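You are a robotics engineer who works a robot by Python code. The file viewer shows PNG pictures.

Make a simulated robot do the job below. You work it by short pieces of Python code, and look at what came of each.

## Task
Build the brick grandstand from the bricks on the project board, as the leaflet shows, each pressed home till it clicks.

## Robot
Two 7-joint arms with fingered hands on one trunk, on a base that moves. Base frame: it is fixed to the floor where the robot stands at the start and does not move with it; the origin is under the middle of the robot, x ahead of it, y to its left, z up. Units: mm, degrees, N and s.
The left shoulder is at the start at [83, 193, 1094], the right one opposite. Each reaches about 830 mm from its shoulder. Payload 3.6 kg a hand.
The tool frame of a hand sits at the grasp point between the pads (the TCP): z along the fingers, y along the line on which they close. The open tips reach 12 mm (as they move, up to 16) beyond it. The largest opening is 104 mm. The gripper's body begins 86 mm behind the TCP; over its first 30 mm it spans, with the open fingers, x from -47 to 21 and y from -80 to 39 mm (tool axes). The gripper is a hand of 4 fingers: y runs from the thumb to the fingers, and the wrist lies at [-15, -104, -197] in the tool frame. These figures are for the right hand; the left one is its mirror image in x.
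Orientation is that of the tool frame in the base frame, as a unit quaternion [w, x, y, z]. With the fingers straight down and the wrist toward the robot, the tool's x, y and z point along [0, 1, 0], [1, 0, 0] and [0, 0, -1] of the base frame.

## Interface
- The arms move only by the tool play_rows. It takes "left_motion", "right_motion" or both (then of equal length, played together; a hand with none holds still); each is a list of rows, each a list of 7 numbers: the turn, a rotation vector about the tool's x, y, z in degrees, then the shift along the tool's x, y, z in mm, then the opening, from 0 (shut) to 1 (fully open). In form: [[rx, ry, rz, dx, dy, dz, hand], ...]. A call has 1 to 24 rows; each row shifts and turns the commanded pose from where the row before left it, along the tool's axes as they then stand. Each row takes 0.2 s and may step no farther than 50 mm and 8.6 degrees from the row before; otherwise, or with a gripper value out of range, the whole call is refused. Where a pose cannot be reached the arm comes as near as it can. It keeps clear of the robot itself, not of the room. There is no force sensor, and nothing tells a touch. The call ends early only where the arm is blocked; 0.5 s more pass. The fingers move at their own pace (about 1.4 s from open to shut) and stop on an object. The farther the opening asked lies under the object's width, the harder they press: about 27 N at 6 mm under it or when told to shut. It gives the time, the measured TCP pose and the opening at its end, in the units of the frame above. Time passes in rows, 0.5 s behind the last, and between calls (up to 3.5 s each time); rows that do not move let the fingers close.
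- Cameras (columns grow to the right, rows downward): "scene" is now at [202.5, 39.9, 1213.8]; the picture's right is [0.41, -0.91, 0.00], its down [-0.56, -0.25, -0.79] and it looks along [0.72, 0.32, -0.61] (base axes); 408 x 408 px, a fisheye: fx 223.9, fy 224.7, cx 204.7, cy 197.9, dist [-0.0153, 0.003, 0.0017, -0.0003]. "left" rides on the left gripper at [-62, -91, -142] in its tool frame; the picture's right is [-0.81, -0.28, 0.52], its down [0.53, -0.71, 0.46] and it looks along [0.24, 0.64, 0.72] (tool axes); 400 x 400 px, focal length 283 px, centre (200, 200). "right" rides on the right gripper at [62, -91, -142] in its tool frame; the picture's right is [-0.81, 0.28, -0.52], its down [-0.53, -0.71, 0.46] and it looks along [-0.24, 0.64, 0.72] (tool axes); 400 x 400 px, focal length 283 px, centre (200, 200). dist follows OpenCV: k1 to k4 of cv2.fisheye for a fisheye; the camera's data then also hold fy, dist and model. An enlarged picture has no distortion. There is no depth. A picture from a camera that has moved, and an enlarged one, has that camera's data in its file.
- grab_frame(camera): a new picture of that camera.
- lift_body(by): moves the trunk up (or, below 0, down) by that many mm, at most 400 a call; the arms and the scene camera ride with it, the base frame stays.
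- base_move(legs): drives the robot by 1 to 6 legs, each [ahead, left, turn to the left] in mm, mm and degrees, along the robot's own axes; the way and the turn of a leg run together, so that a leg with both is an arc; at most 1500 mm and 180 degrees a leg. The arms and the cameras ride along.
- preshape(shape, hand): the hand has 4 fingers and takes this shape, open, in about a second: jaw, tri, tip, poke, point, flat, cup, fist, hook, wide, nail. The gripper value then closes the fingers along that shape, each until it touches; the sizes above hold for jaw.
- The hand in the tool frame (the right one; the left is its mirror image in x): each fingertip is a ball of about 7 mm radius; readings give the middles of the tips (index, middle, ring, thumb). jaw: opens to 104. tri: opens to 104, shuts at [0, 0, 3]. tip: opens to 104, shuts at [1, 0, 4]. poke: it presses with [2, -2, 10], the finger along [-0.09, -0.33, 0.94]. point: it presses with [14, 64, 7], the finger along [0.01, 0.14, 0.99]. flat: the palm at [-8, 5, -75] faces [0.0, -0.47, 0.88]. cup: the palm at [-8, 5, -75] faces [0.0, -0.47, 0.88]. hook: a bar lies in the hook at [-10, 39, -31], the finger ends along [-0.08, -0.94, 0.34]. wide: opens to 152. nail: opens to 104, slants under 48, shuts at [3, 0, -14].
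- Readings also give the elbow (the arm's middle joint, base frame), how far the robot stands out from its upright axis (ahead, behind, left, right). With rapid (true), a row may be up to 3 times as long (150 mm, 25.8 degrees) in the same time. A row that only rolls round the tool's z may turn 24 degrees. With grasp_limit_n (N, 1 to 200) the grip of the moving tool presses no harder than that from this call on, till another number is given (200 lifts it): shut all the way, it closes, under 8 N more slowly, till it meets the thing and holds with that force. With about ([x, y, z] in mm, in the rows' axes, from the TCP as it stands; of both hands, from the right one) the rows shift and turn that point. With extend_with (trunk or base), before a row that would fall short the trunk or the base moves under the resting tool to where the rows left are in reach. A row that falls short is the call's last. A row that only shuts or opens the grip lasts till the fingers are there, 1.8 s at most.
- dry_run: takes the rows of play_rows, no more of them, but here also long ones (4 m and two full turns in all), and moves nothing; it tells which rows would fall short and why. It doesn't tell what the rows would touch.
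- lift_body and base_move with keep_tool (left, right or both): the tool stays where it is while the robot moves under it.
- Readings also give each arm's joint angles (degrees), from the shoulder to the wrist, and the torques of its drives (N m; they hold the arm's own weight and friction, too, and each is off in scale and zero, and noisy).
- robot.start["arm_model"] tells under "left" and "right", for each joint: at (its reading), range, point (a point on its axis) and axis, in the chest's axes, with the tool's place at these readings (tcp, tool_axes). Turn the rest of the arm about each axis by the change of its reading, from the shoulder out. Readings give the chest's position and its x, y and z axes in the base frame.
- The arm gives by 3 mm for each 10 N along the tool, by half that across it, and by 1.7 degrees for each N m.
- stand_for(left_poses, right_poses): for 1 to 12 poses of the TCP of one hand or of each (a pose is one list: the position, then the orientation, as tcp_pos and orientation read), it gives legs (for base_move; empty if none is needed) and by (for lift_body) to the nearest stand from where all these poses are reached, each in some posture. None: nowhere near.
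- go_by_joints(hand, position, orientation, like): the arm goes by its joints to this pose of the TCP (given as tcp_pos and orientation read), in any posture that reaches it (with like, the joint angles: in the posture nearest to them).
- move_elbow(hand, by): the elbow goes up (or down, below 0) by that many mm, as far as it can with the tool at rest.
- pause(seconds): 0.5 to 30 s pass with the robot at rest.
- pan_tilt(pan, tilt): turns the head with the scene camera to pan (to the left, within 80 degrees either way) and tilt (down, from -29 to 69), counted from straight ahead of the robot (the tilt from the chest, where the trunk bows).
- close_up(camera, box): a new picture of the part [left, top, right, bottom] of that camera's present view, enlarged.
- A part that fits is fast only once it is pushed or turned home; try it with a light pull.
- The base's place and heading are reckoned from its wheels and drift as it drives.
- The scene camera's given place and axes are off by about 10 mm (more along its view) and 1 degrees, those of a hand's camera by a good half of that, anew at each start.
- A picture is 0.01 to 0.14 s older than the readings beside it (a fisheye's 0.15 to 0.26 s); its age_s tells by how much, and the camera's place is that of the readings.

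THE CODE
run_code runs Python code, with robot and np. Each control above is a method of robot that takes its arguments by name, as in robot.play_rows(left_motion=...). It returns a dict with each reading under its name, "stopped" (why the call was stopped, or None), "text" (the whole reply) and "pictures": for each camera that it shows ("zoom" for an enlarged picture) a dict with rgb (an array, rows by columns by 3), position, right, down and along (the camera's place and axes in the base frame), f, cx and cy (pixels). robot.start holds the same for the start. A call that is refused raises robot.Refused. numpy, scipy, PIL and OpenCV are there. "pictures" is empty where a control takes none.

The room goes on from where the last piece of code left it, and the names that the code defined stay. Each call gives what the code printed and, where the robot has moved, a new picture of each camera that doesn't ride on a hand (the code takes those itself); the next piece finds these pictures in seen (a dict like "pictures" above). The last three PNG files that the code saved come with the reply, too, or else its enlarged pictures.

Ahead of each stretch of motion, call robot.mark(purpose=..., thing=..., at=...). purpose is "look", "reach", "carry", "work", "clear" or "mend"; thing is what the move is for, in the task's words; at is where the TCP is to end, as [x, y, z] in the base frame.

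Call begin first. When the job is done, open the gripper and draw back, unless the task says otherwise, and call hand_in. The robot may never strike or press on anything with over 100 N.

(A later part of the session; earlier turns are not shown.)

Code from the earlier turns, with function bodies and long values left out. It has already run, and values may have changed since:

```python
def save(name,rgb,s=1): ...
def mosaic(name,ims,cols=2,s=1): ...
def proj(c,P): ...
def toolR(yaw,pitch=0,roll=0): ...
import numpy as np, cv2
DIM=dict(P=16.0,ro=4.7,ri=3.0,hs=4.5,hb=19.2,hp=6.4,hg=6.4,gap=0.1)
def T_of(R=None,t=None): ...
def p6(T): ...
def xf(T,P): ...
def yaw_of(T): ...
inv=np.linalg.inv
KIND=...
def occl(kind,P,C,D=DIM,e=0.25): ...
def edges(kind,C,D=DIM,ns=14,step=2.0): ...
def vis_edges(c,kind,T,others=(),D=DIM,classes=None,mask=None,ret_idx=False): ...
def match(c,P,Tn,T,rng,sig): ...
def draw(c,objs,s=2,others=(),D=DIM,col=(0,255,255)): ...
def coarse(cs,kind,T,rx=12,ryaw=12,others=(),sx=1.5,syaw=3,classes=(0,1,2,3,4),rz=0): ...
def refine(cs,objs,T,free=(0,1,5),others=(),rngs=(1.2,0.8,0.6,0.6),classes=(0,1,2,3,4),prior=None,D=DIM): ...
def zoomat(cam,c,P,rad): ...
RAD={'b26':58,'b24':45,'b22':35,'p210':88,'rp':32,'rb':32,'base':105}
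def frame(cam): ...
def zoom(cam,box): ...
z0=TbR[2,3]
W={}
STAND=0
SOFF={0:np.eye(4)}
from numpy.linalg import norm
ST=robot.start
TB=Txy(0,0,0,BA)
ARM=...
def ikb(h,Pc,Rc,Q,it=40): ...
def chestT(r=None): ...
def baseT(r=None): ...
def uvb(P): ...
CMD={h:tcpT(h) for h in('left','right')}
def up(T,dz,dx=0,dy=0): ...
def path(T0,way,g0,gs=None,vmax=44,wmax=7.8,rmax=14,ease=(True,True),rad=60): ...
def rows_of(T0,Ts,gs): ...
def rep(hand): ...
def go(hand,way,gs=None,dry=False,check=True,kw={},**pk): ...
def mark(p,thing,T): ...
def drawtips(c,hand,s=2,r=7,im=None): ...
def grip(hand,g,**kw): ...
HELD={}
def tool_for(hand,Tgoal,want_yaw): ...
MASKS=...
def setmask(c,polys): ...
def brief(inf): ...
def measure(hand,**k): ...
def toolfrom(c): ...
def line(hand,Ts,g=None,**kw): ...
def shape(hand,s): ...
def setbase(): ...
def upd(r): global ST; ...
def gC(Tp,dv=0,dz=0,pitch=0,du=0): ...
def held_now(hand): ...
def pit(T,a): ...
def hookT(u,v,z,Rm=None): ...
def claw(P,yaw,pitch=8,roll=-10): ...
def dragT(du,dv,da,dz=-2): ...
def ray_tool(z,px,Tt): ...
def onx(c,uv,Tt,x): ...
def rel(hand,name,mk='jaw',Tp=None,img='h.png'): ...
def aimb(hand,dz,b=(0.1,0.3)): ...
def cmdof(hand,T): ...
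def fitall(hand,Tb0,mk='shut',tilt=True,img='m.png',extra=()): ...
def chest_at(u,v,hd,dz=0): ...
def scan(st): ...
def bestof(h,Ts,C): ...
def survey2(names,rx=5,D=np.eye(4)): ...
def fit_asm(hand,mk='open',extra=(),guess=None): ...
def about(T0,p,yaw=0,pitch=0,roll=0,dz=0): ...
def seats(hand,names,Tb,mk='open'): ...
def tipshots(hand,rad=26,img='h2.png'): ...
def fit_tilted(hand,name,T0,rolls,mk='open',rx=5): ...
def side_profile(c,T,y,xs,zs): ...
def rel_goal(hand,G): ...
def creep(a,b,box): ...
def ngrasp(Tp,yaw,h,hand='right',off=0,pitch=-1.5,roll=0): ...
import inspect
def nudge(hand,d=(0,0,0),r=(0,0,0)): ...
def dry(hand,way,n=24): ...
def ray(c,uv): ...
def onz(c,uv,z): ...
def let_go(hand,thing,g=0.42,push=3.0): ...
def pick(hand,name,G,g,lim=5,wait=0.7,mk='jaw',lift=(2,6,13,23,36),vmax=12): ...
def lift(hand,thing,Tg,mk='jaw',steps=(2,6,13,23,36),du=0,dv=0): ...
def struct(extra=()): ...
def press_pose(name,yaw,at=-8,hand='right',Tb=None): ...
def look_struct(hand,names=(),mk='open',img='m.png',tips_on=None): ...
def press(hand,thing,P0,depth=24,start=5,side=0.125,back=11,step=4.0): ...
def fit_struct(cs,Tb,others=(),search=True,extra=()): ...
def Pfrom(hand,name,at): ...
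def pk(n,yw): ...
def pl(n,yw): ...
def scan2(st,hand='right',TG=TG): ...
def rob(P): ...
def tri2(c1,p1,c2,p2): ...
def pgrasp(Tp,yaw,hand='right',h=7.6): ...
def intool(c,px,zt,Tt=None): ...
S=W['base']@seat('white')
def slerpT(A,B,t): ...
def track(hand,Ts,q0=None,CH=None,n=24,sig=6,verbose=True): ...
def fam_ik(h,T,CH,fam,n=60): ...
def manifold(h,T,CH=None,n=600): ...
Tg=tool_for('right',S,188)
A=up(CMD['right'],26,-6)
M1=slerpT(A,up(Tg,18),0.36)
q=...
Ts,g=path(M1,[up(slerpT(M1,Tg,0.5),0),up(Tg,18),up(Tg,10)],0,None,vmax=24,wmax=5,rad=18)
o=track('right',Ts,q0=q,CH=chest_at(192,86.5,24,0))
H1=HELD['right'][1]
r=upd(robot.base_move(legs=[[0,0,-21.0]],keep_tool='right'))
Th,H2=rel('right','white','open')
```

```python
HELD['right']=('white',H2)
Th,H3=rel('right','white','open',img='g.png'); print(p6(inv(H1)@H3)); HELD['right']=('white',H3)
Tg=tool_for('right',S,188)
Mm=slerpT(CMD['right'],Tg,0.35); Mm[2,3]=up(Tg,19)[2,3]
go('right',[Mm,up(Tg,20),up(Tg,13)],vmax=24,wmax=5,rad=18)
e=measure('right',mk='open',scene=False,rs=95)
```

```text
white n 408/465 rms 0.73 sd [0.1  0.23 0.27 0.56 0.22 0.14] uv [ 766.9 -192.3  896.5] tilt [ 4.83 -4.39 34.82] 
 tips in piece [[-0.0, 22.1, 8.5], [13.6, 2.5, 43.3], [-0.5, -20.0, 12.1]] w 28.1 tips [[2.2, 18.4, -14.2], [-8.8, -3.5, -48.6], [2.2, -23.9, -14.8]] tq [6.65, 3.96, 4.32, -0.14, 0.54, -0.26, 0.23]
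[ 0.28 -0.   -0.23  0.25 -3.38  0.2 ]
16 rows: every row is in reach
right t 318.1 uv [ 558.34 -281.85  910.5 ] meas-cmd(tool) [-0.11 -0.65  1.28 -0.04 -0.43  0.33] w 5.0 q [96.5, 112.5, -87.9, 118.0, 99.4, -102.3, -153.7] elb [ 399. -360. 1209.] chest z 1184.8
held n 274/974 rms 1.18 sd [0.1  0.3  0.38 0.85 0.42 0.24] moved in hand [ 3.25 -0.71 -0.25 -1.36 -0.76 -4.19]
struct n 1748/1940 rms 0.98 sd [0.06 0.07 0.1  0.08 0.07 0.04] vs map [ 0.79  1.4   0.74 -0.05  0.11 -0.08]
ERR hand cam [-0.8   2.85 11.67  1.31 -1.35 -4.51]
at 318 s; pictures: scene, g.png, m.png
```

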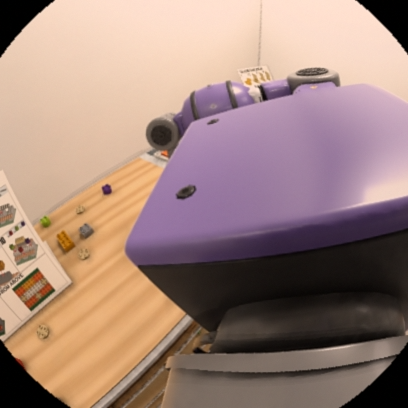

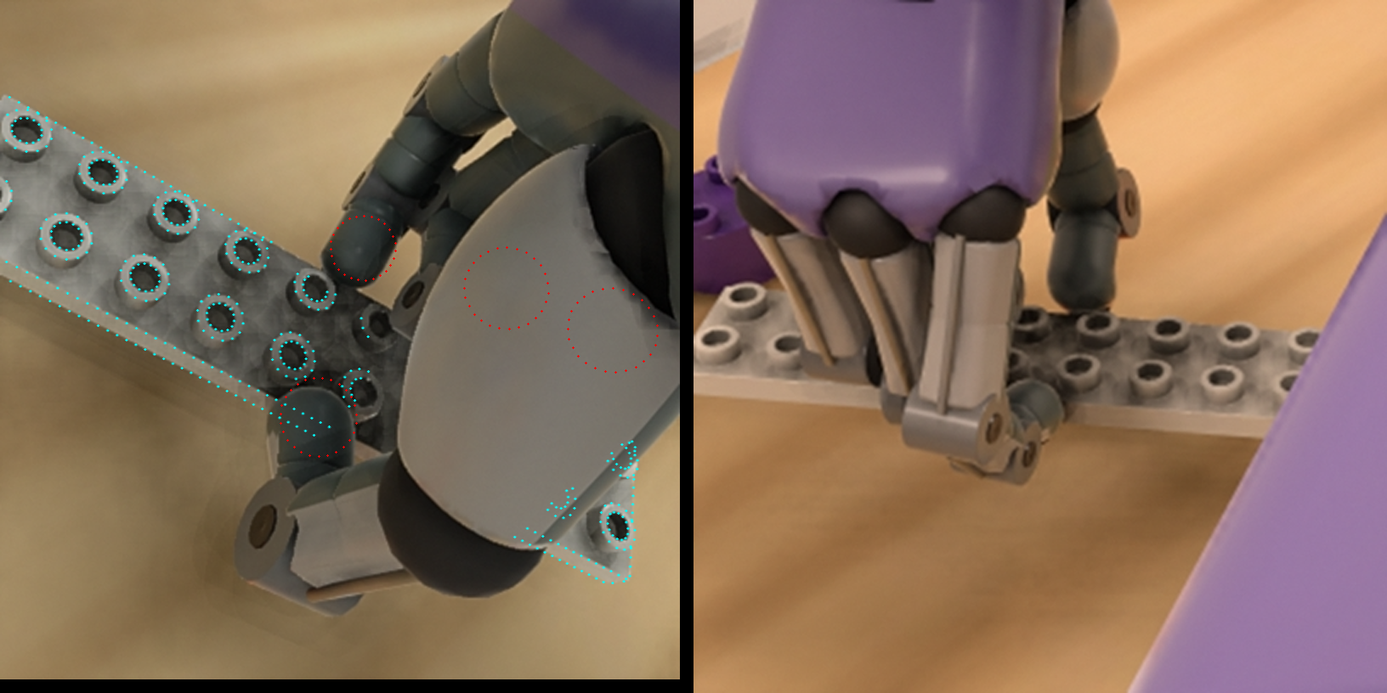

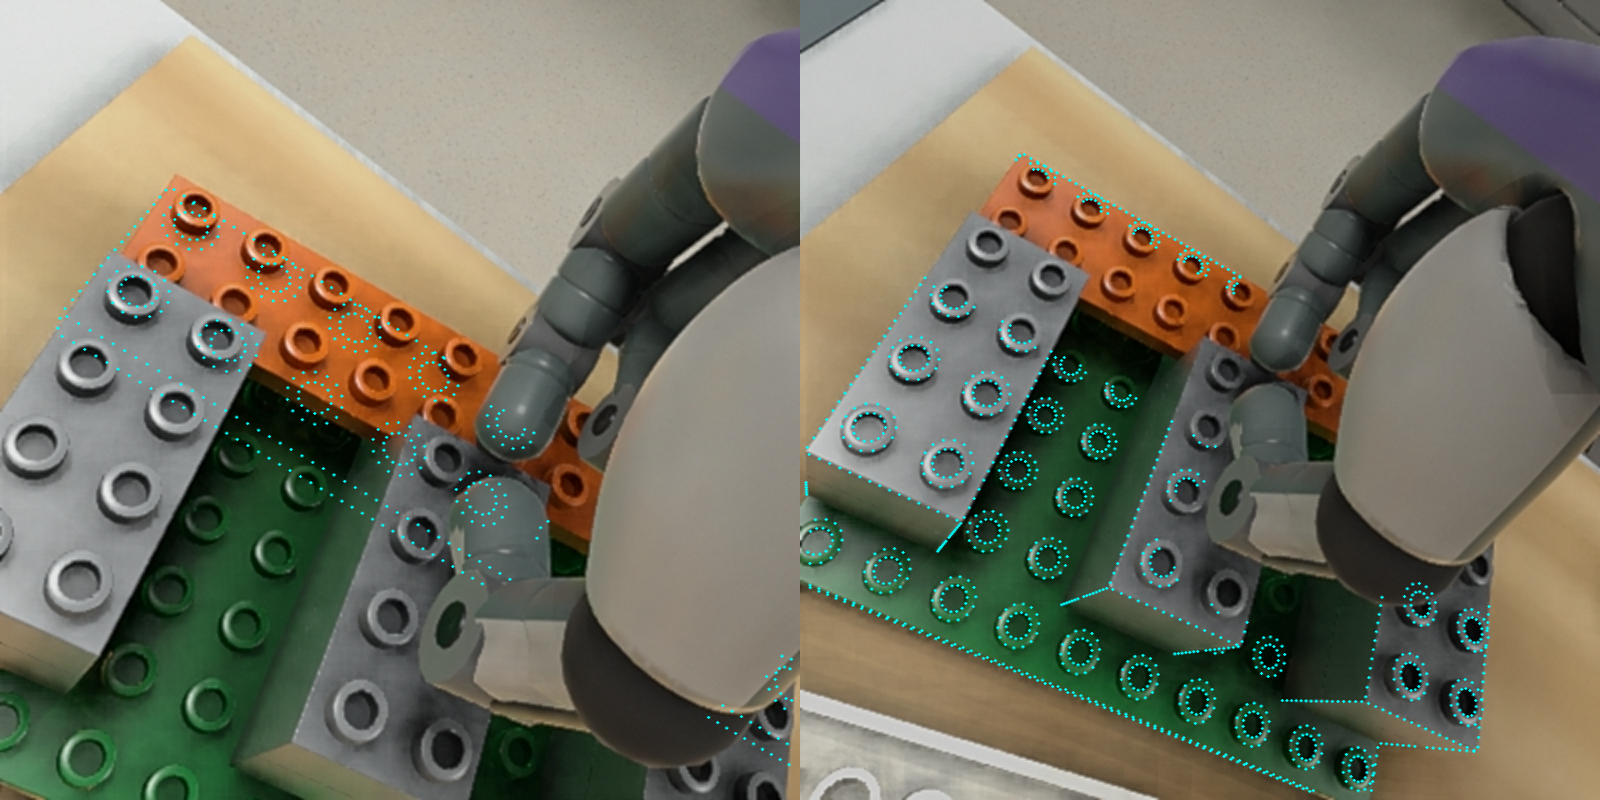

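```python
HELD.pop('right'); setbase()
c0=frame('right'); cs=frame('scene')
z=zoom('right',[0,200,200,400])
mosaic('a.png',[cv2.resize(c0['rgb'],(800,800),interpolation=cv2.INTER_CUBIC),cv2.resize(z['rgb'],(800,800),interpolation=cv2.INTER_CUBIC)],2,1)
```

```text
at 318 s; pictures: a.png
```

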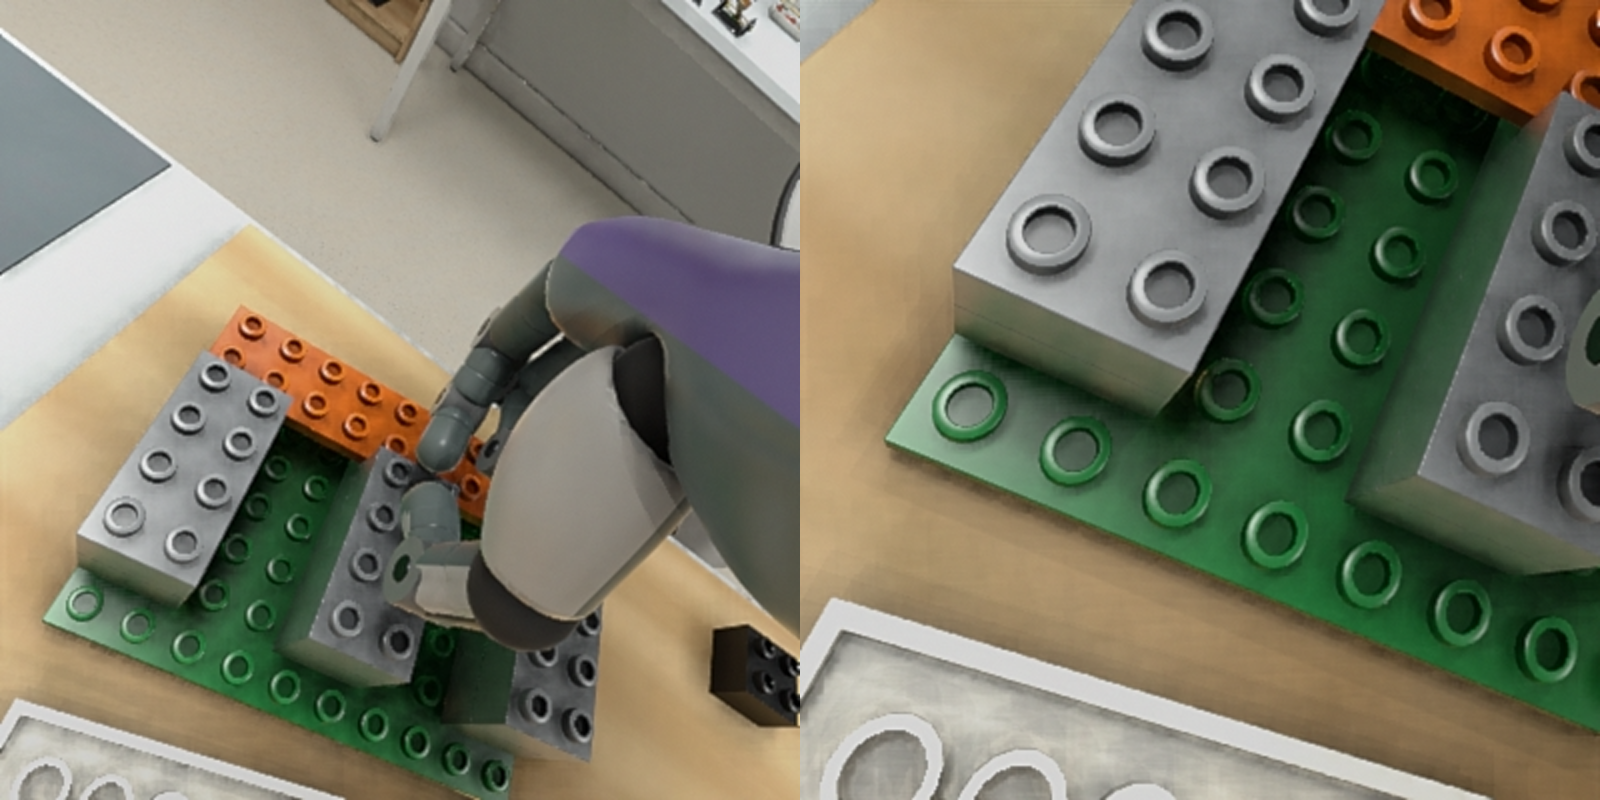

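```python
zt=z0+10.2
Pc=onz(z,np.array([832-800,598])/2,zt); Pe=onz(z,np.array([1490-800,797])/2,zt); Ps=onz(z,np.array([0,655])/2,zt)
print(uvb([Pc,Pe,Ps]).round(1)); print(xf(inv(W['base']),[Pc,Pe,Ps]).round(1))
d=(Pe-Pc)/norm(Pe-Pc); n_=np.cross(d,[0,0,1]); ctr=Pc+d*79.85+n_*15.85
print(uvb(ctr),xf(inv(W['base']),[ctr]),np.degrees(np.arctan2(*(TB[:3,:3].T@d)[[1,0]])))
print(KIND,DIM)
```

```text
[[ 652.9 -342.7  868.9]
 [ 634.5 -249.2  868.9]
 [ 659.3 -341.4  868.9]]
[[ 82.6 -73.9   8.3]
 [ 77.1  21.3   8.3]
 [ 89.2 -73.4   8.3]]
[[ 653.05 -261.33  868.88]] [[93.85  6.76  8.28]] 101.12918298412322
{'b26': (6, 2, 'hb', 0), 'b24': (4, 2, 'hb', 0), 'b22': (2, 2, 'hb', 0), 'p210': (10, 2, 'hp', 0), 'base': (8, 10, 'hg', 0), 'rb': (2, 2, 'hb', 1), 'rp': (2, 2, 'hp', 1)} {'P': 16.0, 'ro': 4.65, 'ri': 2.78, 'hs': 4.3, 'hb': 19.2, 'hp': 6.4, 'hg': 5.0, 'gap': 0.15}
at 318 s; pictures: none, as the robot has not moved
```

```python
def flip_path(Pend,d,s_p=148.0,t_p=7.2,ths=None,extra=1.5):
    "pinch positions while the inverted plate rolls over its far end; Pend: middle of the near end on the table, d: toward the far end"
    B=Pend+d*159.7; out=[]
    for th in ths:
        a=np.radians(th); rot=lambda v,a:np.array([v[0]*np.cos(a)-v[1]*np.sin(a),v[0]*np.sin(a)+v[1]*np.cos(a)])
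        if th<=50: piv=np.array([3.2,0]); x0=3.2
        elif th<=90: piv=np.array([0,3.8]); x0=3.2-4.97
        else: piv=np.array([0,10.2]); x0=3.2-4.97-6.4
        p=rot(np.array([s_p,t_p])-piv,a)+[x0,0]; p[1]+=extra*np.sin(a)**2
        out.append(B-d*p[0]+[0,0,max(p[1],7.6)])
    return np.array(out)
Pend=Pc+n_*15.85; Pend[2]=z0
yw=101.1+90
ths=np.arange(0,181,10); PP=flip_path(Pend,d,ths=ths); R_=TB[:3,:3]@toolR(yw)
TT=[T_of(R_,p-R_@[1,0,4]) for p in PP]; print(uvb(PP[[0,9,18]]).round())
Ts,g=path(CMD['right'],[up(CMD['right'],25),up(TT[0],70),TT[0]],0,None)
o=track('right',Ts+TT)
```

```text
[[ 666. -328.  866.]
 [ 637. -178. 1008.]
 [ 607.  -30.  866.]]
  m 13 step 7 err 0.0 [  90.  113.  -81.  118.  101. -102. -154.] [ 399. -359. 1224.]
  m 0 step 13 err 12.0 [  95.   96.  -80.   85.   96. -114. -172.] [ 479. -336. 1181.]
  m 0 step 1 err 20.2 [  96.   92.  -90.   80.   96. -106. -172.] [ 496. -327. 1168.]
  m 0 step 6 err 7.7 [ 107.   94.  -91.   85.   96. -115. -172.] [ 485. -334. 1174.]
  m 0 step 24 err 4.5 [  51.  100.  -33.   94.  108. -115. -165.] [ 484. -330. 1222.]
  m 12 step 4 err 0.0 [  24.  116.  -14.  104.  126. -103. -159.] [ 499. -292. 1306.]
  m 22 step 5 err 0.0 [  11.  123.   -2.  111.  135.  -93. -150.] [ 525. -258. 1327.]
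  m 27 step 8 err 0.0 [  -9.  119.   19.  114.  132.  -88. -137.] [ 566. -242. 1288.]
  m 28 step 7 err 0.0 [ -34.  119.   37.  113.  124.  -82. -131.] [ 599. -223. 1232.]
  m 27 step 4 err 0.0 [ -39.  120.   38.  111.  123.  -79. -131.] [ 605. -216. 1223.]
  min margin 0, max step 24, max err 20.2
at 318 s; pictures: none, as the robot has not moved
```

```python
CH=chestT()
for yw in (191,11):
    for roll in (-35,-20,0,20,35):
        R_=TB[:3,:3]@toolR(yw,0,roll); s=''
        for i in (0,5,9,13,18):
            T=T_of(R_,PP[i]-R_@[1,0,4]); m,q,el=fam_ik('right',T,CH,'up'); s+=' %d'%m
            if i==0: q0_=q; wv=uvb(xf(T,[[-15,-104,-197]]))[0].round()
        print(yw,roll,s,None if q0_ is None else q0_.round(),wv)
```

```text
191 -35  2 0 0 11 12 [ 116.   78. -135.   38.  132. -112.  134.] [ 788. -409. 1040.]
191 -20  5 0 0 9 26 [ 100.   88.  -96.   61.  109. -109.  159.] [ 779. -361. 1061.]
191 0  0 0 0 9 26 [-26. 136. -36.  79. 164. -66. 150.] [ 765. -293. 1067.]
191 20  7 0 0 9 21 [ 133.   90. -128.   91.   84. -108. -157.] [ 752. -226. 1050.]
191 35  7 0 0 7 18 [ 135.   84. -138.   95.   80. -107. -141.] [ 744. -182. 1022.]
11 -35  14 -6 -78 -80 -17 [  84.  119. -102.  129.    6.  -48.   66.] [ 545. -248. 1040.]
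11 -20  21 6 -42 -102 -56 [  90.  125. -103.  122.   28.  -29.   52.] [ 554. -295. 1061.]
11 0  23 12 2 -68 -77 [ 74. 124. -96. 109. 140.  -7. -41.] [ 567. -364. 1067.]
11 20  23 14 12 -12 -14 [ 111.  123. -112.   91.  139.  -39.  -42.] [ 580. -430. 1050.]
11 35  24 17 12 5 6 [ 134.  123. -122.   75.  139.  -60.  -41.] [ 589. -474. 1022.]
at 318 s; pictures: none, as the robot has not moved
```

```python
for roll0,roll1 in ((15,0),(22,0),(30,0)):
    TT=[]
    for th,p in zip(ths,PP):
        R_=TB[:3,:3]@toolR(191.1,0,np.interp(th,[0,50,180],[roll0,roll0,roll1])); TT.append(T_of(R_,p-R_@[1,0,4]))
    Ts,g=path(CMD['right'],[up(CMD['right'],25,10),up(TT[0],62),TT[0]],0,None)
    print(roll0); o=track('right',Ts+TT,verbose=False); print('  margins',[int(x[0]) for x in o],'maxerr',round(max(x[2] for x in o),1),'maxstep',round(max(x[1] for x in o)))
    seq=[Ts[i] for i in (1,3,5,len(Ts)-3,len(Ts)-1)]+TT[1:]
    r=robot.dry_run(right_motion=rows_of(CMD['right'],seq,[0]*len(seq))); print('  ',r['text'].split('\n')[0][:400])
```

```text
15
  margins [12, 11, 7, 3, 5, 7, 8, 8, 5, 2, 0, 0, 0, 9, 14, 17, 20, 20, 21, 22, 24, 25, 26, 28, 29, 27] maxerr 1.3 maxstep 14
   every row is in reach
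22
  margins [12, 12, 8, 3, 1, 3, 5, 6, 6, 3, 0, 0, 0, 10, 14, 17, 19, 19, 19, 20, 21, 23, 25, 26, 27, 28, 27] maxerr 13.0 maxstep 19
   every row is in reach
30
  margins [12, 11, 8, 4, 0, 0, 0, 1, 2, 2, 0, 0, 0, 0, 0, 0, 0, 0, 0, 0, 2, 6, 10, 14, 17, 21, 23, 26] maxerr 97.4 maxstep 48
   every row is in reach
at 318 s; pictures: scene
```

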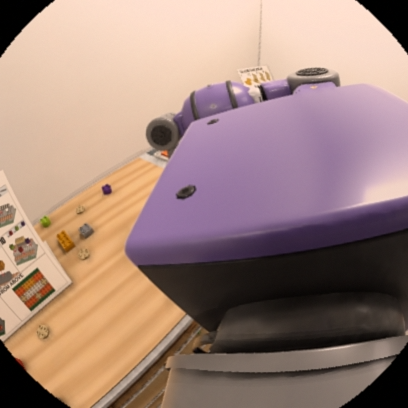

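```python
R_=TB[:3,:3]@toolR(191.1,0,15); G=T_of(R_,PP[0]-R_@[1,0,4])
mark('mend','white 2x10 plate',G)
go('right',[up(CMD['right'],22,12),up(G,66)],[0.3,1.0],kw=dict(grasp_limit_n=20),rad=20)
shape('right','tip')
go('right',[up(G,40)],[0.36],vmax=6,check=False); grip('right',0.36)
c0=frame('right'); save('a.png',drawtips(c0,'right'))
```

```text
6 rows: every row is in reach
right t 319.8 uv [ 665.54 -325.76  934.8 ] meas-cmd(tool) [-0.78  0.18  0.91  0.   -0.38 -0.07] w 65.9 q [70.2, 95.1, -56.8, 92.3, 89.5, -115.2, -162.2] elb [ 487. -329. 1190.] chest z 1185.6
tip 91.3 [[-0.4, 58.0, 2.4], [-9.3, -3.8, -47.6], [-25.3, -7.4, -55.1], [-1.1, -58.4, 2.2]] None
right t 323.5 uv [ 665.45 -325.41  908.6 ] meas-cmd(tool) [-1.18  0.2   1.01  0.01 -0.11 -0.01] w 34.0 q [68.3, 93.8, -58.7, 91.3, 88.9, -111.5, -161.8] elb [ 493. -330. 1185.] chest z 1185.7
grip 33.6 [[-0.3, 24.7, 4.1], [-9.4, -3.6, -48.4], [-25.3, -7.4, -55.1], [-0.1, -27.1, 3.5]] None
at 324 s; pictures: scene, a.png
```

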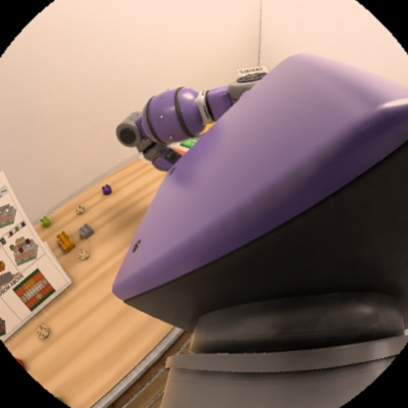

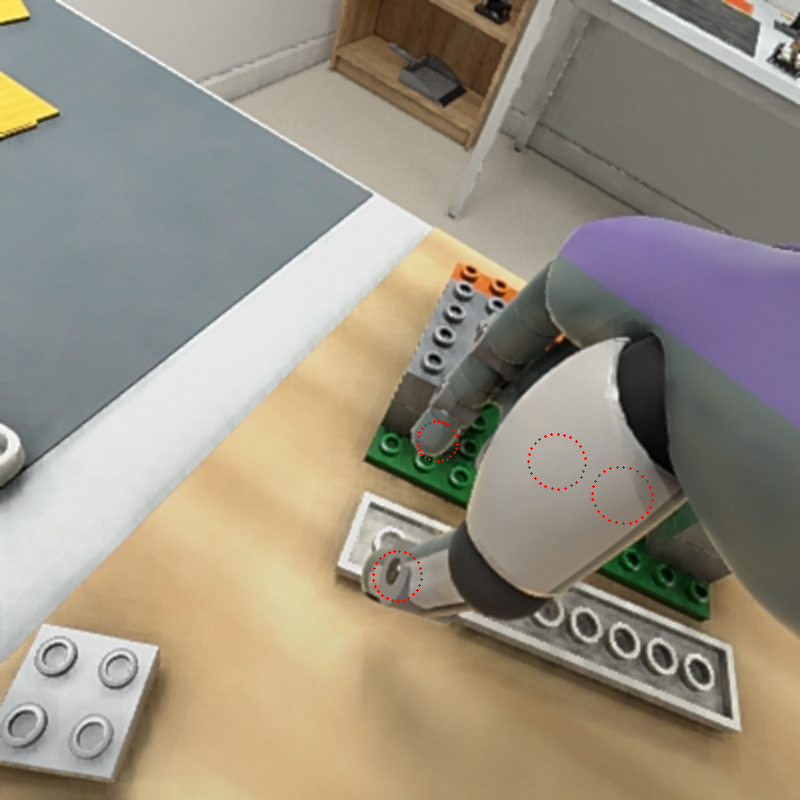

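```python
za=zoom('right',[155,205,255,305]); zb=zoom('right',[300,280,400,380])
mosaic('a.png',[cv2.resize(za['rgb'],(800,800),interpolation=cv2.INTER_CUBIC),cv2.resize(zb['rgb'],(800,800),interpolation=cv2.INTER_CUBIC)],2,1)
for px in ((367,492),(337,567),(731,646),(741,729)): print(xf(inv(W['base']),[onz(c0,np.array(px)/2,z0+10.2)]).round(1))
for px in ((365,456),(711,611)): print(xf(inv(W['base']),[onz(c0,np.array(px)/2,W['base'][2,3]+5)]).round(1))
print(W['base'][2,3])
```

```text
[[ 82.3 -74.4   8.3]]
[[114.7 -73.1   8.3]]
[[73.5 85.   8.3]]
[[104.   87.2   8.3]]
[[ 65.5 -81.1   5. ]]
[[60.1 79.1  5. ]]
860.5961445134546
at 324 s; pictures: a.png
```

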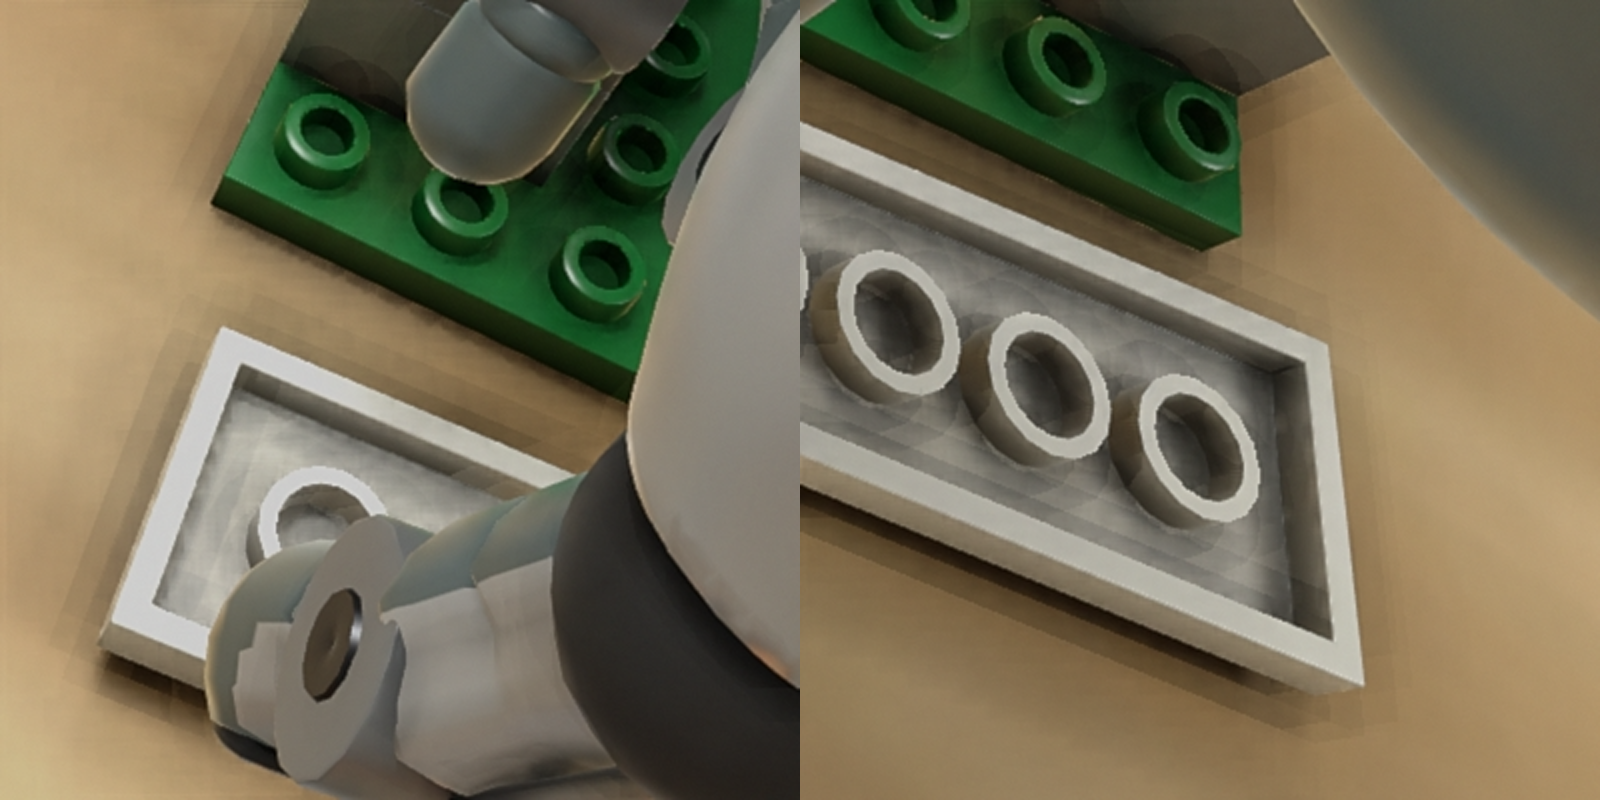

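```python
zt=z0+10.2+0.5
C4=np.array([onz(za,np.array((223,325))/2,zt),onz(za,np.array((112,620))/2,zt),onz(zb,np.array((1328-800,345))/2,zt),onz(zb,np.array((1364-800,683))/2,zt)])
print(xf(inv(W['base']),C4).round(1),[round(norm(C4[a]-C4[b]),1) for a,b in ((0,1),(2,3),(0,2),(1,3))])
print(xf(inv(W['base']),[onz(za,np.array((223,180))/2,z0+5),onz(za,np.array((212,203))/2,z0)]).round(1))
Pend=C4[:2].mean(0); d=C4[2:].mean(0)-Pend; d/=norm(d); Pend[2]=z0; yw=np.degrees(np.arctan2(*(TB[:3,:3].T@d)[[1,0]]))+90; print(yw)
PP=flip_path(Pend,d,ths=ths)
R_=TB[:3,:3]@toolR(yw,0,15); G=T_of(R_,PP[0]-R_@[-0.2,-0.4,3.8])
print('tips in base frame',xf(inv(W['base'])@G,ST['right_fingertips']).round(1)[[0,3]])
CMD['right']=toolfrom(c0); print(p6(inv(CMD['right'])@G))
```

```text
[[ 82.5 -75.    8.8]
 [114.1 -73.1   8.8]
 [ 73.8  85.    8.8]
 [104.9  86.7   8.8]] [np.float64(31.6), np.float64(31.1), np.float64(160.2), np.float64(160.1)]
[[ 63.6 -81.    3.1]
 [ 63.5 -81.   -1.9]]
191.06113508231738
tips in base frame [[ 72.6 -63.7   5.4]
 [124.3 -60.9   6. ]]
[-8.63 -0.09 39.36  0.04  0.36  0.11]
at 324 s; pictures: none, as the robot has not moved
```

```python
line('right',[up(G,33),up(G,22),up(G,13),up(G,9)])
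c0=frame('right'); Tt=toolfrom(c0); print(xf(inv(W['base'])@Tt,ST['right_fingertips']).round(1)[[0,3]])
z=zoomat('right',c0,xf(Tt,[[0,10,0]])[0],55); im=drawtips(z,'right')
for P in list(C4)+list(xf(W['base'],[[63.6,-81,3.1]])):
    u=proj(z,P)[0]*2; cv2.circle(im,(int(u[0]),int(u[1])),4,(0,255,255),1)
save('a.png',im)
```

```text
right t 324.8 uv [ 667.02 -327.95  876.9 ] meas-cmd(tool) [-0.9  -1.43  1.93  0.25  0.28 -0.02] w 33.6 q [65.9, 91.6, -60.6, 89.3, 87.5, -107.1, -161.5] elb [ 499. -326. 1172.] chest z 1185.7
[[ 73.4 -63.2  13.4]
 [125.1 -60.3  14.2]]
at 325 s; pictures: scene, a.png
```

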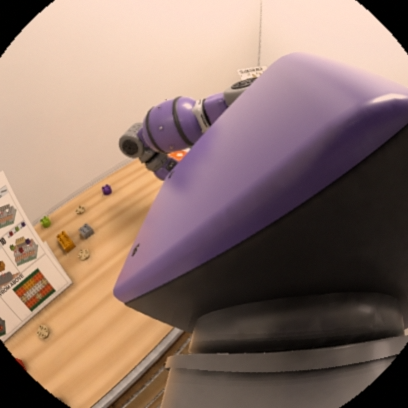

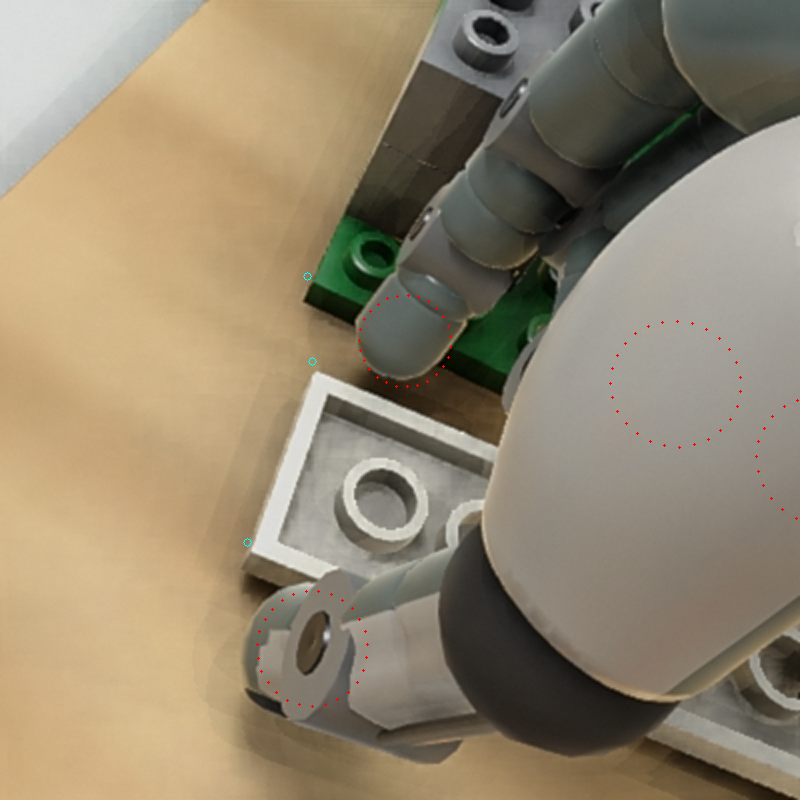

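```python
Gc=up(CMD['right'],-8.8); Gc[:3,3]+=W['base'][:3,:3]@[0.6,0.8,0]
line('right',[up(Gc,4),Gc])
grip('right',0,grasp_limit_n=3)
upd(robot.pause(seconds=0.7)); print(ST['right_grip_width'],ST['right_fingertips'])
c0=frame('right'); Tt=toolfrom(c0); print(xf(inv(W['base'])@Tt,ST['right_fingertips']).round(1)[[0,3]])
z=zoomat('right',c0,xf(Tt,[[0,0,4]])[0],42); mosaic('a.png',[drawtips(z,'right'),cv2.resize(c0['rgb'],(800,800))],2,1)
```

```text
right t 325.6 uv [ 666.71 -325.1   870.8 ] meas-cmd(tool) [-2.22 -1.02 -1.22  0.39  0.31  0.1 ] w 34.3 q [65.4, 91.0, -60.9, 88.8, 87.3, -106.2, -161.4] elb [ 502. -324. 1169.] chest z 1186.6
grip 17.4 [[1.2, 19.2, 5.0], [-8.9, -4.4, -47.0], [-25.3, -7.4, -55.1], [-0.1, -20.0, 4.6]] None
15.2 [[0.3, 16.9, 4.9], [-7.9, -3.0, -50.4], [-24.7, -7.6, -59.0], [-0.5, -19.6, 3.9]]
[[ 81.4 -61.6   8.1]
 [117.8 -58.5   9.1]]
at 327 s; pictures: scene, a.png
```

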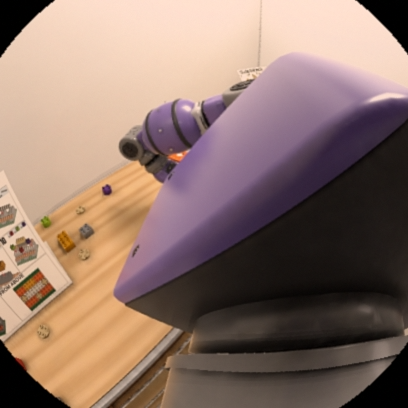

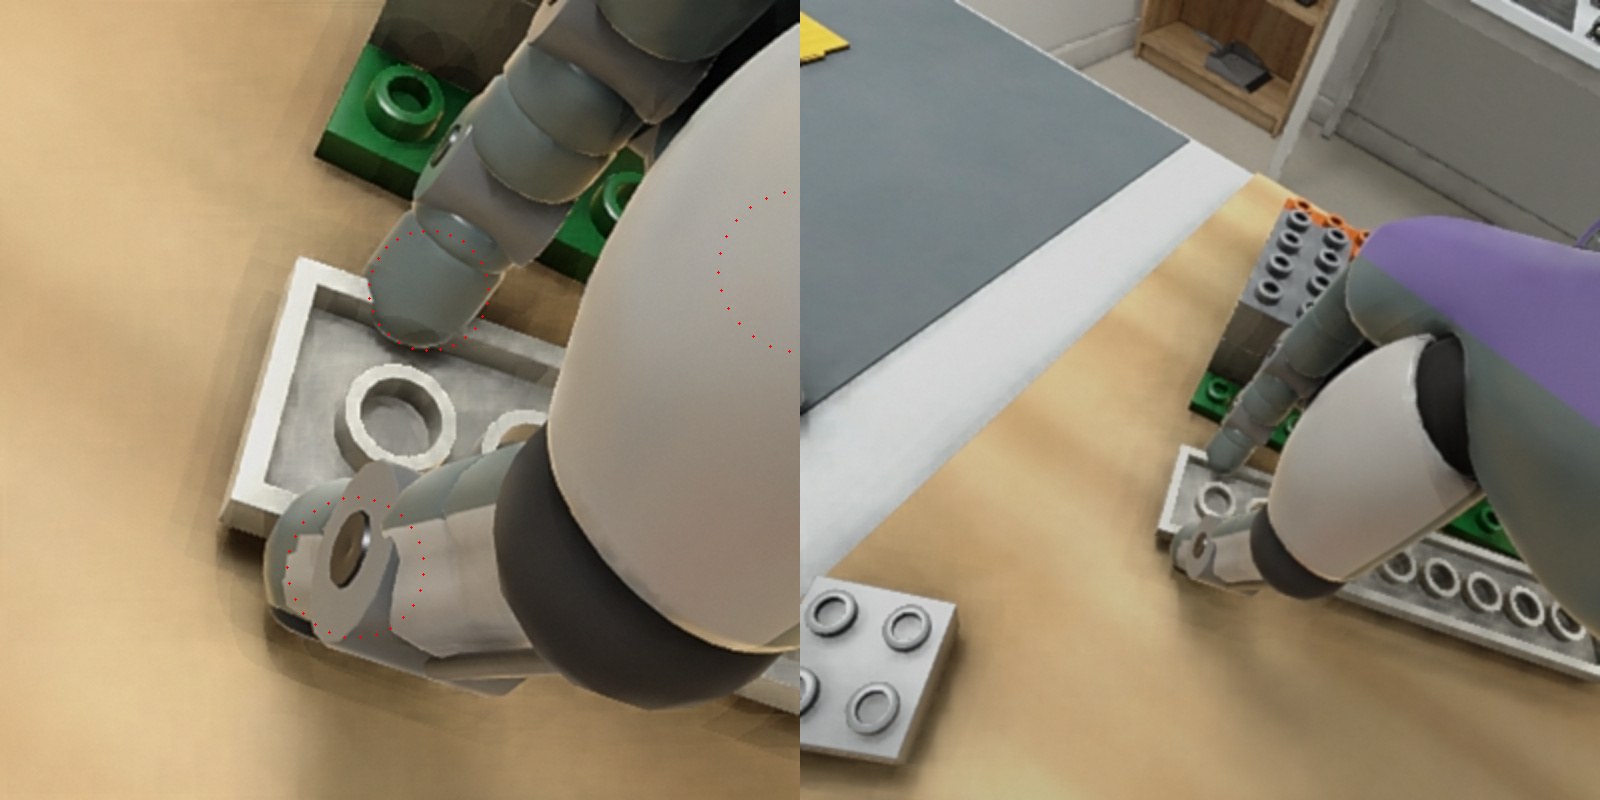

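```python
za=zoomat('right',c0,xf(Tt,[[0,0,4]])[0],36); zb=zoom('right',[280,240,400,360])
mosaic('a.png',[cv2.resize(za['rgb'],(800,800),interpolation=cv2.INTER_CUBIC),cv2.resize(zb['rgb'],(800,800),interpolation=cv2.INTER_CUBIC)],2,1)
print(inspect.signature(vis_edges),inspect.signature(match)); 
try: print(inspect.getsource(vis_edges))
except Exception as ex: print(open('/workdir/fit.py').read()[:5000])
```

```text
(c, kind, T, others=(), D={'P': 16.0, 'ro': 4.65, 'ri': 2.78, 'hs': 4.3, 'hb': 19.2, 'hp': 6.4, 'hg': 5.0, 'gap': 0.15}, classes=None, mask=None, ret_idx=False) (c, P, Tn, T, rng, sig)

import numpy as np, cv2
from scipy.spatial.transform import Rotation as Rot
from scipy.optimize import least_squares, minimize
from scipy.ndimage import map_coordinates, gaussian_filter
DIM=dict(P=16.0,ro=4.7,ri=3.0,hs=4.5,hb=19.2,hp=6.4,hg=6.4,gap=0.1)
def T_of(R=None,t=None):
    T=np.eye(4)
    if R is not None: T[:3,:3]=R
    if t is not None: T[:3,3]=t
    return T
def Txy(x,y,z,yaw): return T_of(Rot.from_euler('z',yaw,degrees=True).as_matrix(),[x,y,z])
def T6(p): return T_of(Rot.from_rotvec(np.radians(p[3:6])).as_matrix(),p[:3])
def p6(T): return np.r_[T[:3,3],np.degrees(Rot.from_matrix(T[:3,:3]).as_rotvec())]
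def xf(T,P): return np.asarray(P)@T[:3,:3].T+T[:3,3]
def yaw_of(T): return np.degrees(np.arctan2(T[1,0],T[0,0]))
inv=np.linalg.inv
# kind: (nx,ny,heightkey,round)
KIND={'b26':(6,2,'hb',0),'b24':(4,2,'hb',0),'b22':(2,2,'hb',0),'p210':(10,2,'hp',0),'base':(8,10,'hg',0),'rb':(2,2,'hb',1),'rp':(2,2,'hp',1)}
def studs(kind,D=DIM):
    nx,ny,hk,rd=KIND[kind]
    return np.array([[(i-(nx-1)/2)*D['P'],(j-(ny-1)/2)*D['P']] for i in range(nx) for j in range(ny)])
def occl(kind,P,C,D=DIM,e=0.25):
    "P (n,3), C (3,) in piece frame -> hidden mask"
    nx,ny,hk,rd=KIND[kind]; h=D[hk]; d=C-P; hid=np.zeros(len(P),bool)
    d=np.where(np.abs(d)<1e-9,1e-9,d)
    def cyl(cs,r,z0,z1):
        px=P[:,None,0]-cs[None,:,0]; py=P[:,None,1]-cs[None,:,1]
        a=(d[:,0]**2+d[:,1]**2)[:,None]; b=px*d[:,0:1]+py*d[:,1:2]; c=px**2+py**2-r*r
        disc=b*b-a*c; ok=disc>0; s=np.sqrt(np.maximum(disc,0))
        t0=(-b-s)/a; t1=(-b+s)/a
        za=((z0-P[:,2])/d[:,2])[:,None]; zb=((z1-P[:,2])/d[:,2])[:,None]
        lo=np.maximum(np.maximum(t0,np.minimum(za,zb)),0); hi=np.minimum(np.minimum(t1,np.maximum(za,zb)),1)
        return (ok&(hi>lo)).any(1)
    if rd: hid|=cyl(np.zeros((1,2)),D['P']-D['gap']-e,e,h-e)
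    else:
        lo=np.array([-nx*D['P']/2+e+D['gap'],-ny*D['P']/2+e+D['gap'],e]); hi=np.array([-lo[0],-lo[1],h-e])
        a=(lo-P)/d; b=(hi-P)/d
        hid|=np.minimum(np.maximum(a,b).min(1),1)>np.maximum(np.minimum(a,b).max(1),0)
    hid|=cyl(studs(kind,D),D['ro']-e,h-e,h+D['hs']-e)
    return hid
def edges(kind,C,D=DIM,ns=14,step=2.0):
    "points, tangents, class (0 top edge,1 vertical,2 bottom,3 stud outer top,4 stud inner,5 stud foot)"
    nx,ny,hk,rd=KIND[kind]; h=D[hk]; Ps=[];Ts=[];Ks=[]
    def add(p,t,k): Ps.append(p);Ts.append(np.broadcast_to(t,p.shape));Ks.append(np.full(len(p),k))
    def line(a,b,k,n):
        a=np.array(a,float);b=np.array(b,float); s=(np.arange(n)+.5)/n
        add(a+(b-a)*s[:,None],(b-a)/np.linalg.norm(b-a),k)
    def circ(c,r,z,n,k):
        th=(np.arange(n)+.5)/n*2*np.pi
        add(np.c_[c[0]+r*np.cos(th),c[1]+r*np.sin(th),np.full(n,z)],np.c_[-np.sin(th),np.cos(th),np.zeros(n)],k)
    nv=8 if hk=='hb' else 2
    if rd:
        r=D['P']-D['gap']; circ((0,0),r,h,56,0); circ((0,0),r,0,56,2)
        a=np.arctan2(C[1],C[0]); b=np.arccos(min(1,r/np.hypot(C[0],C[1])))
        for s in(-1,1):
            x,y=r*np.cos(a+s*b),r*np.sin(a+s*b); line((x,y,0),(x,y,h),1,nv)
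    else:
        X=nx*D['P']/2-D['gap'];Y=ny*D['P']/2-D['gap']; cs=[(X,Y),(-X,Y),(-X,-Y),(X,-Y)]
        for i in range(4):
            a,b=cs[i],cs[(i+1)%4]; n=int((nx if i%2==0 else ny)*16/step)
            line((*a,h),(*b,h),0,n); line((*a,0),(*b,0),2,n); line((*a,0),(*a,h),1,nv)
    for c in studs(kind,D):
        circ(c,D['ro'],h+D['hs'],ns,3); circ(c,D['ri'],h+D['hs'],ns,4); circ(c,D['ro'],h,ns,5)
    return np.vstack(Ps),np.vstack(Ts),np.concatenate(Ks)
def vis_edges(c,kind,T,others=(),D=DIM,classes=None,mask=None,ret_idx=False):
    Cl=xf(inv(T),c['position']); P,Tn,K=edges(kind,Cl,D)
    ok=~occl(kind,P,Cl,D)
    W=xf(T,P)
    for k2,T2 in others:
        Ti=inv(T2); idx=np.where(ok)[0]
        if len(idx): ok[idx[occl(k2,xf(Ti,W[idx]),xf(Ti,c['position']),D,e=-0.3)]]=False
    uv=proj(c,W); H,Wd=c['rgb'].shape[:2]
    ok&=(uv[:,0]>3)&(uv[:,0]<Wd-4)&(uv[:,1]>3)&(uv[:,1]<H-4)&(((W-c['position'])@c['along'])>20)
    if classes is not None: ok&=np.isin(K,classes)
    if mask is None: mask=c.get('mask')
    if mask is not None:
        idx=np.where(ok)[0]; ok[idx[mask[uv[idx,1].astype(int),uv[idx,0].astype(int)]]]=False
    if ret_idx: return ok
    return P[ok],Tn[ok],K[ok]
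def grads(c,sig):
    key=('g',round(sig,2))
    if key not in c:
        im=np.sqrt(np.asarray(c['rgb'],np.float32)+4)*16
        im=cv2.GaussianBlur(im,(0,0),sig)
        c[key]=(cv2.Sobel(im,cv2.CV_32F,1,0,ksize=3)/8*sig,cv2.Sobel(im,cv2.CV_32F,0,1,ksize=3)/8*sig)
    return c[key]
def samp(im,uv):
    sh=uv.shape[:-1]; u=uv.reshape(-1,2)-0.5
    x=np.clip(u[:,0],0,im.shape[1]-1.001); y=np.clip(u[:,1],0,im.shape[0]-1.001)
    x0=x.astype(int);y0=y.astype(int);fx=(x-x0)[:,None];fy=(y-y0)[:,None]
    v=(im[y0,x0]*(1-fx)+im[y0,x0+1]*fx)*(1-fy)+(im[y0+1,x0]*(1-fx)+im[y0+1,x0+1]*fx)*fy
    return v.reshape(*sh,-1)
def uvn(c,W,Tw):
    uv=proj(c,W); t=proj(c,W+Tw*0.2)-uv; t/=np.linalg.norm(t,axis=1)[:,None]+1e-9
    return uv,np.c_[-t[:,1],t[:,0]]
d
at 327 s; pictures: a.png
```

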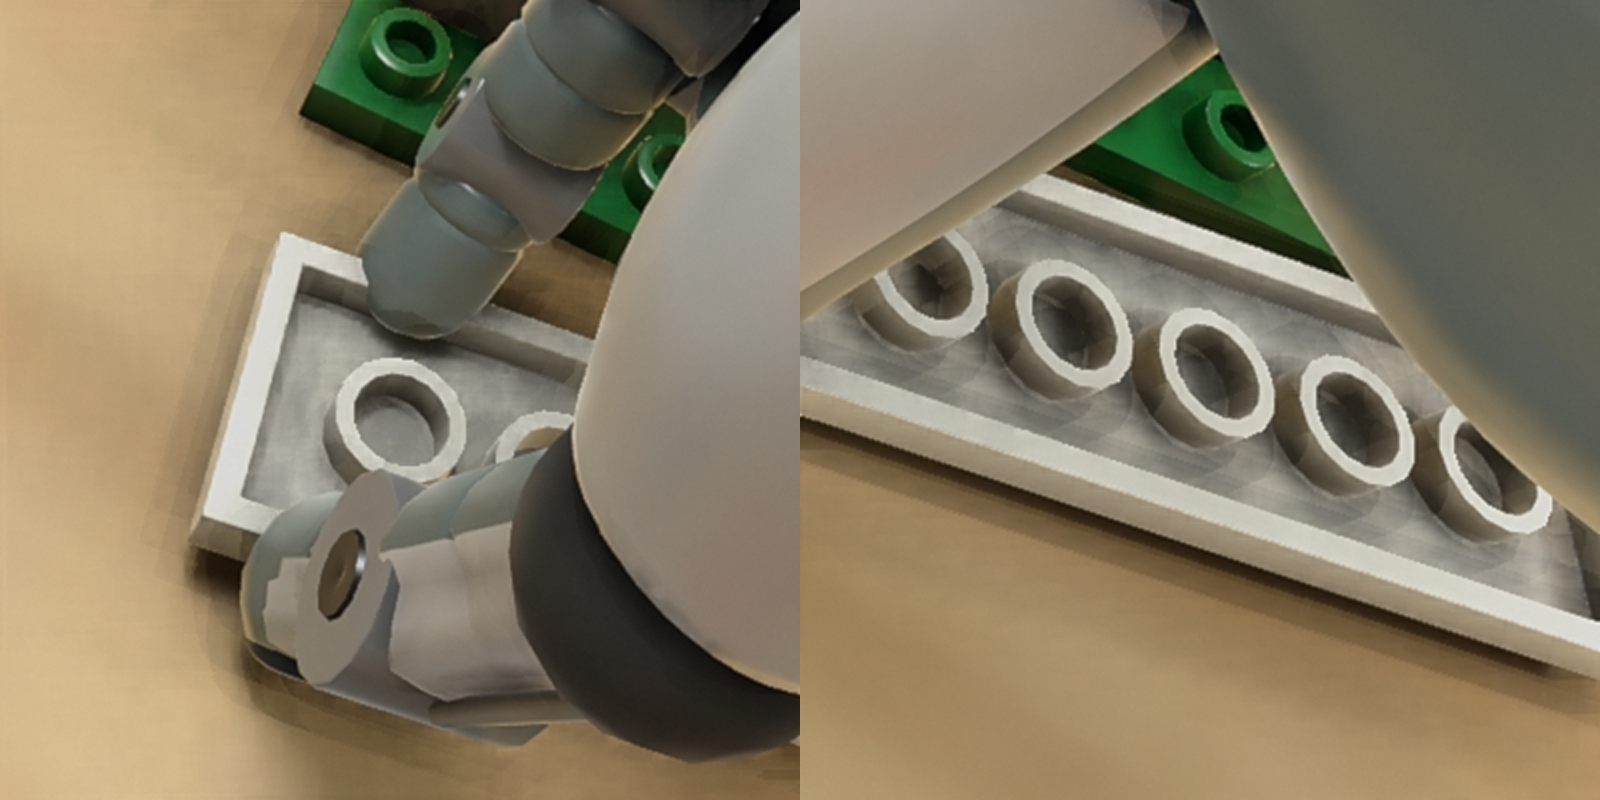

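```python
KIND['i210']=(10,2,'hp',0); RAD['i210']=RAD['p210']
_edges,_occl=edges,occl
def edges(kind,C,D=DIM,ns=14,step=2.0):
    if kind!='i210': return _edges(kind,C,D,ns,step)
    Ps=[];Ts=[];Ks=[]; h=6.4
    def ln(a,b,k,n):
        a=np.array(a,float);b=np.array(b,float); s=(np.arange(n)+.5)/n; Ps.append(a+(b-a)*s[:,None]); Ts.append(np.tile((b-a)/norm(b-a),(n,1))); Ks.append(np.full(n,k))
    for X,Y,zz,k in ((79.85,15.85,h,0),(76.9,12.9,h,0),(79.85,15.85,0,2)):
        cs=[(X,Y),(-X,Y),(-X,-Y),(X,-Y)]
        for i in range(4): ln((*cs[i],zz),(*cs[(i+1)%4],zz),k,60 if i%2==0 else 16)
    th=(np.arange(16)+.5)/16*2*np.pi
    for i in range(9):
        for r in (6.4,4.75): Ps.append(np.c_[(i-4)*16+r*np.cos(th),r*np.sin(th),np.full(16,h)]); Ts.append(np.c_[-np.sin(th),np.cos(th),np.zeros(16)]); Ks.append(np.full(16,3))
    return np.vstack(Ps),np.vstack(Ts),np.concatenate(Ks)
def occl(kind,P,C,D=DIM,e=0.25):
    return _occl('p210',P,C,dict(D,hs=0.0,ro=0.3),e) if kind=='i210' else _occl(kind,P,C,D,e)
Ti=T_of(np.c_[d,np.cross([0,0,1],d),[0,0,1]],Pend+d*79.85+[0,0,4.3])
ms=[setmask(x,MASKS['jaw'][:1]) for x in (za,zb)]
T,s_=coarse(ms,'i210',Ti,rx=5,ryaw=2,sx=1,syaw=0.5,rz=3); T,inf=refine(ms,'i210',T,free=range(6),rngs=(1.6,1.2,0.9,0.7,0.6),prior=[8,8,8,10,3,10]); print(s_,brief(inf),p6(inv(Ti)@T))
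print('tips',xf(inv(T)@Tt,ST['right_fingertips']).round(1)[[0,3]]); Tinv=T
mosaic('a.png',[draw(m,[('i210',T)],2) for m in ms],2,1)
```

```text
0.47791898023345714 n 227/370 rms 1.35 sd [0.24 0.38 0.57 0.75 0.5  0.34] [-1.78 -0.59  1.25 -0.85  1.57  3.62]
tips [[-63.6  20.7   3. ]
 [-64.9 -15.8   3.4]]
at 327 s; pictures: a.png
```

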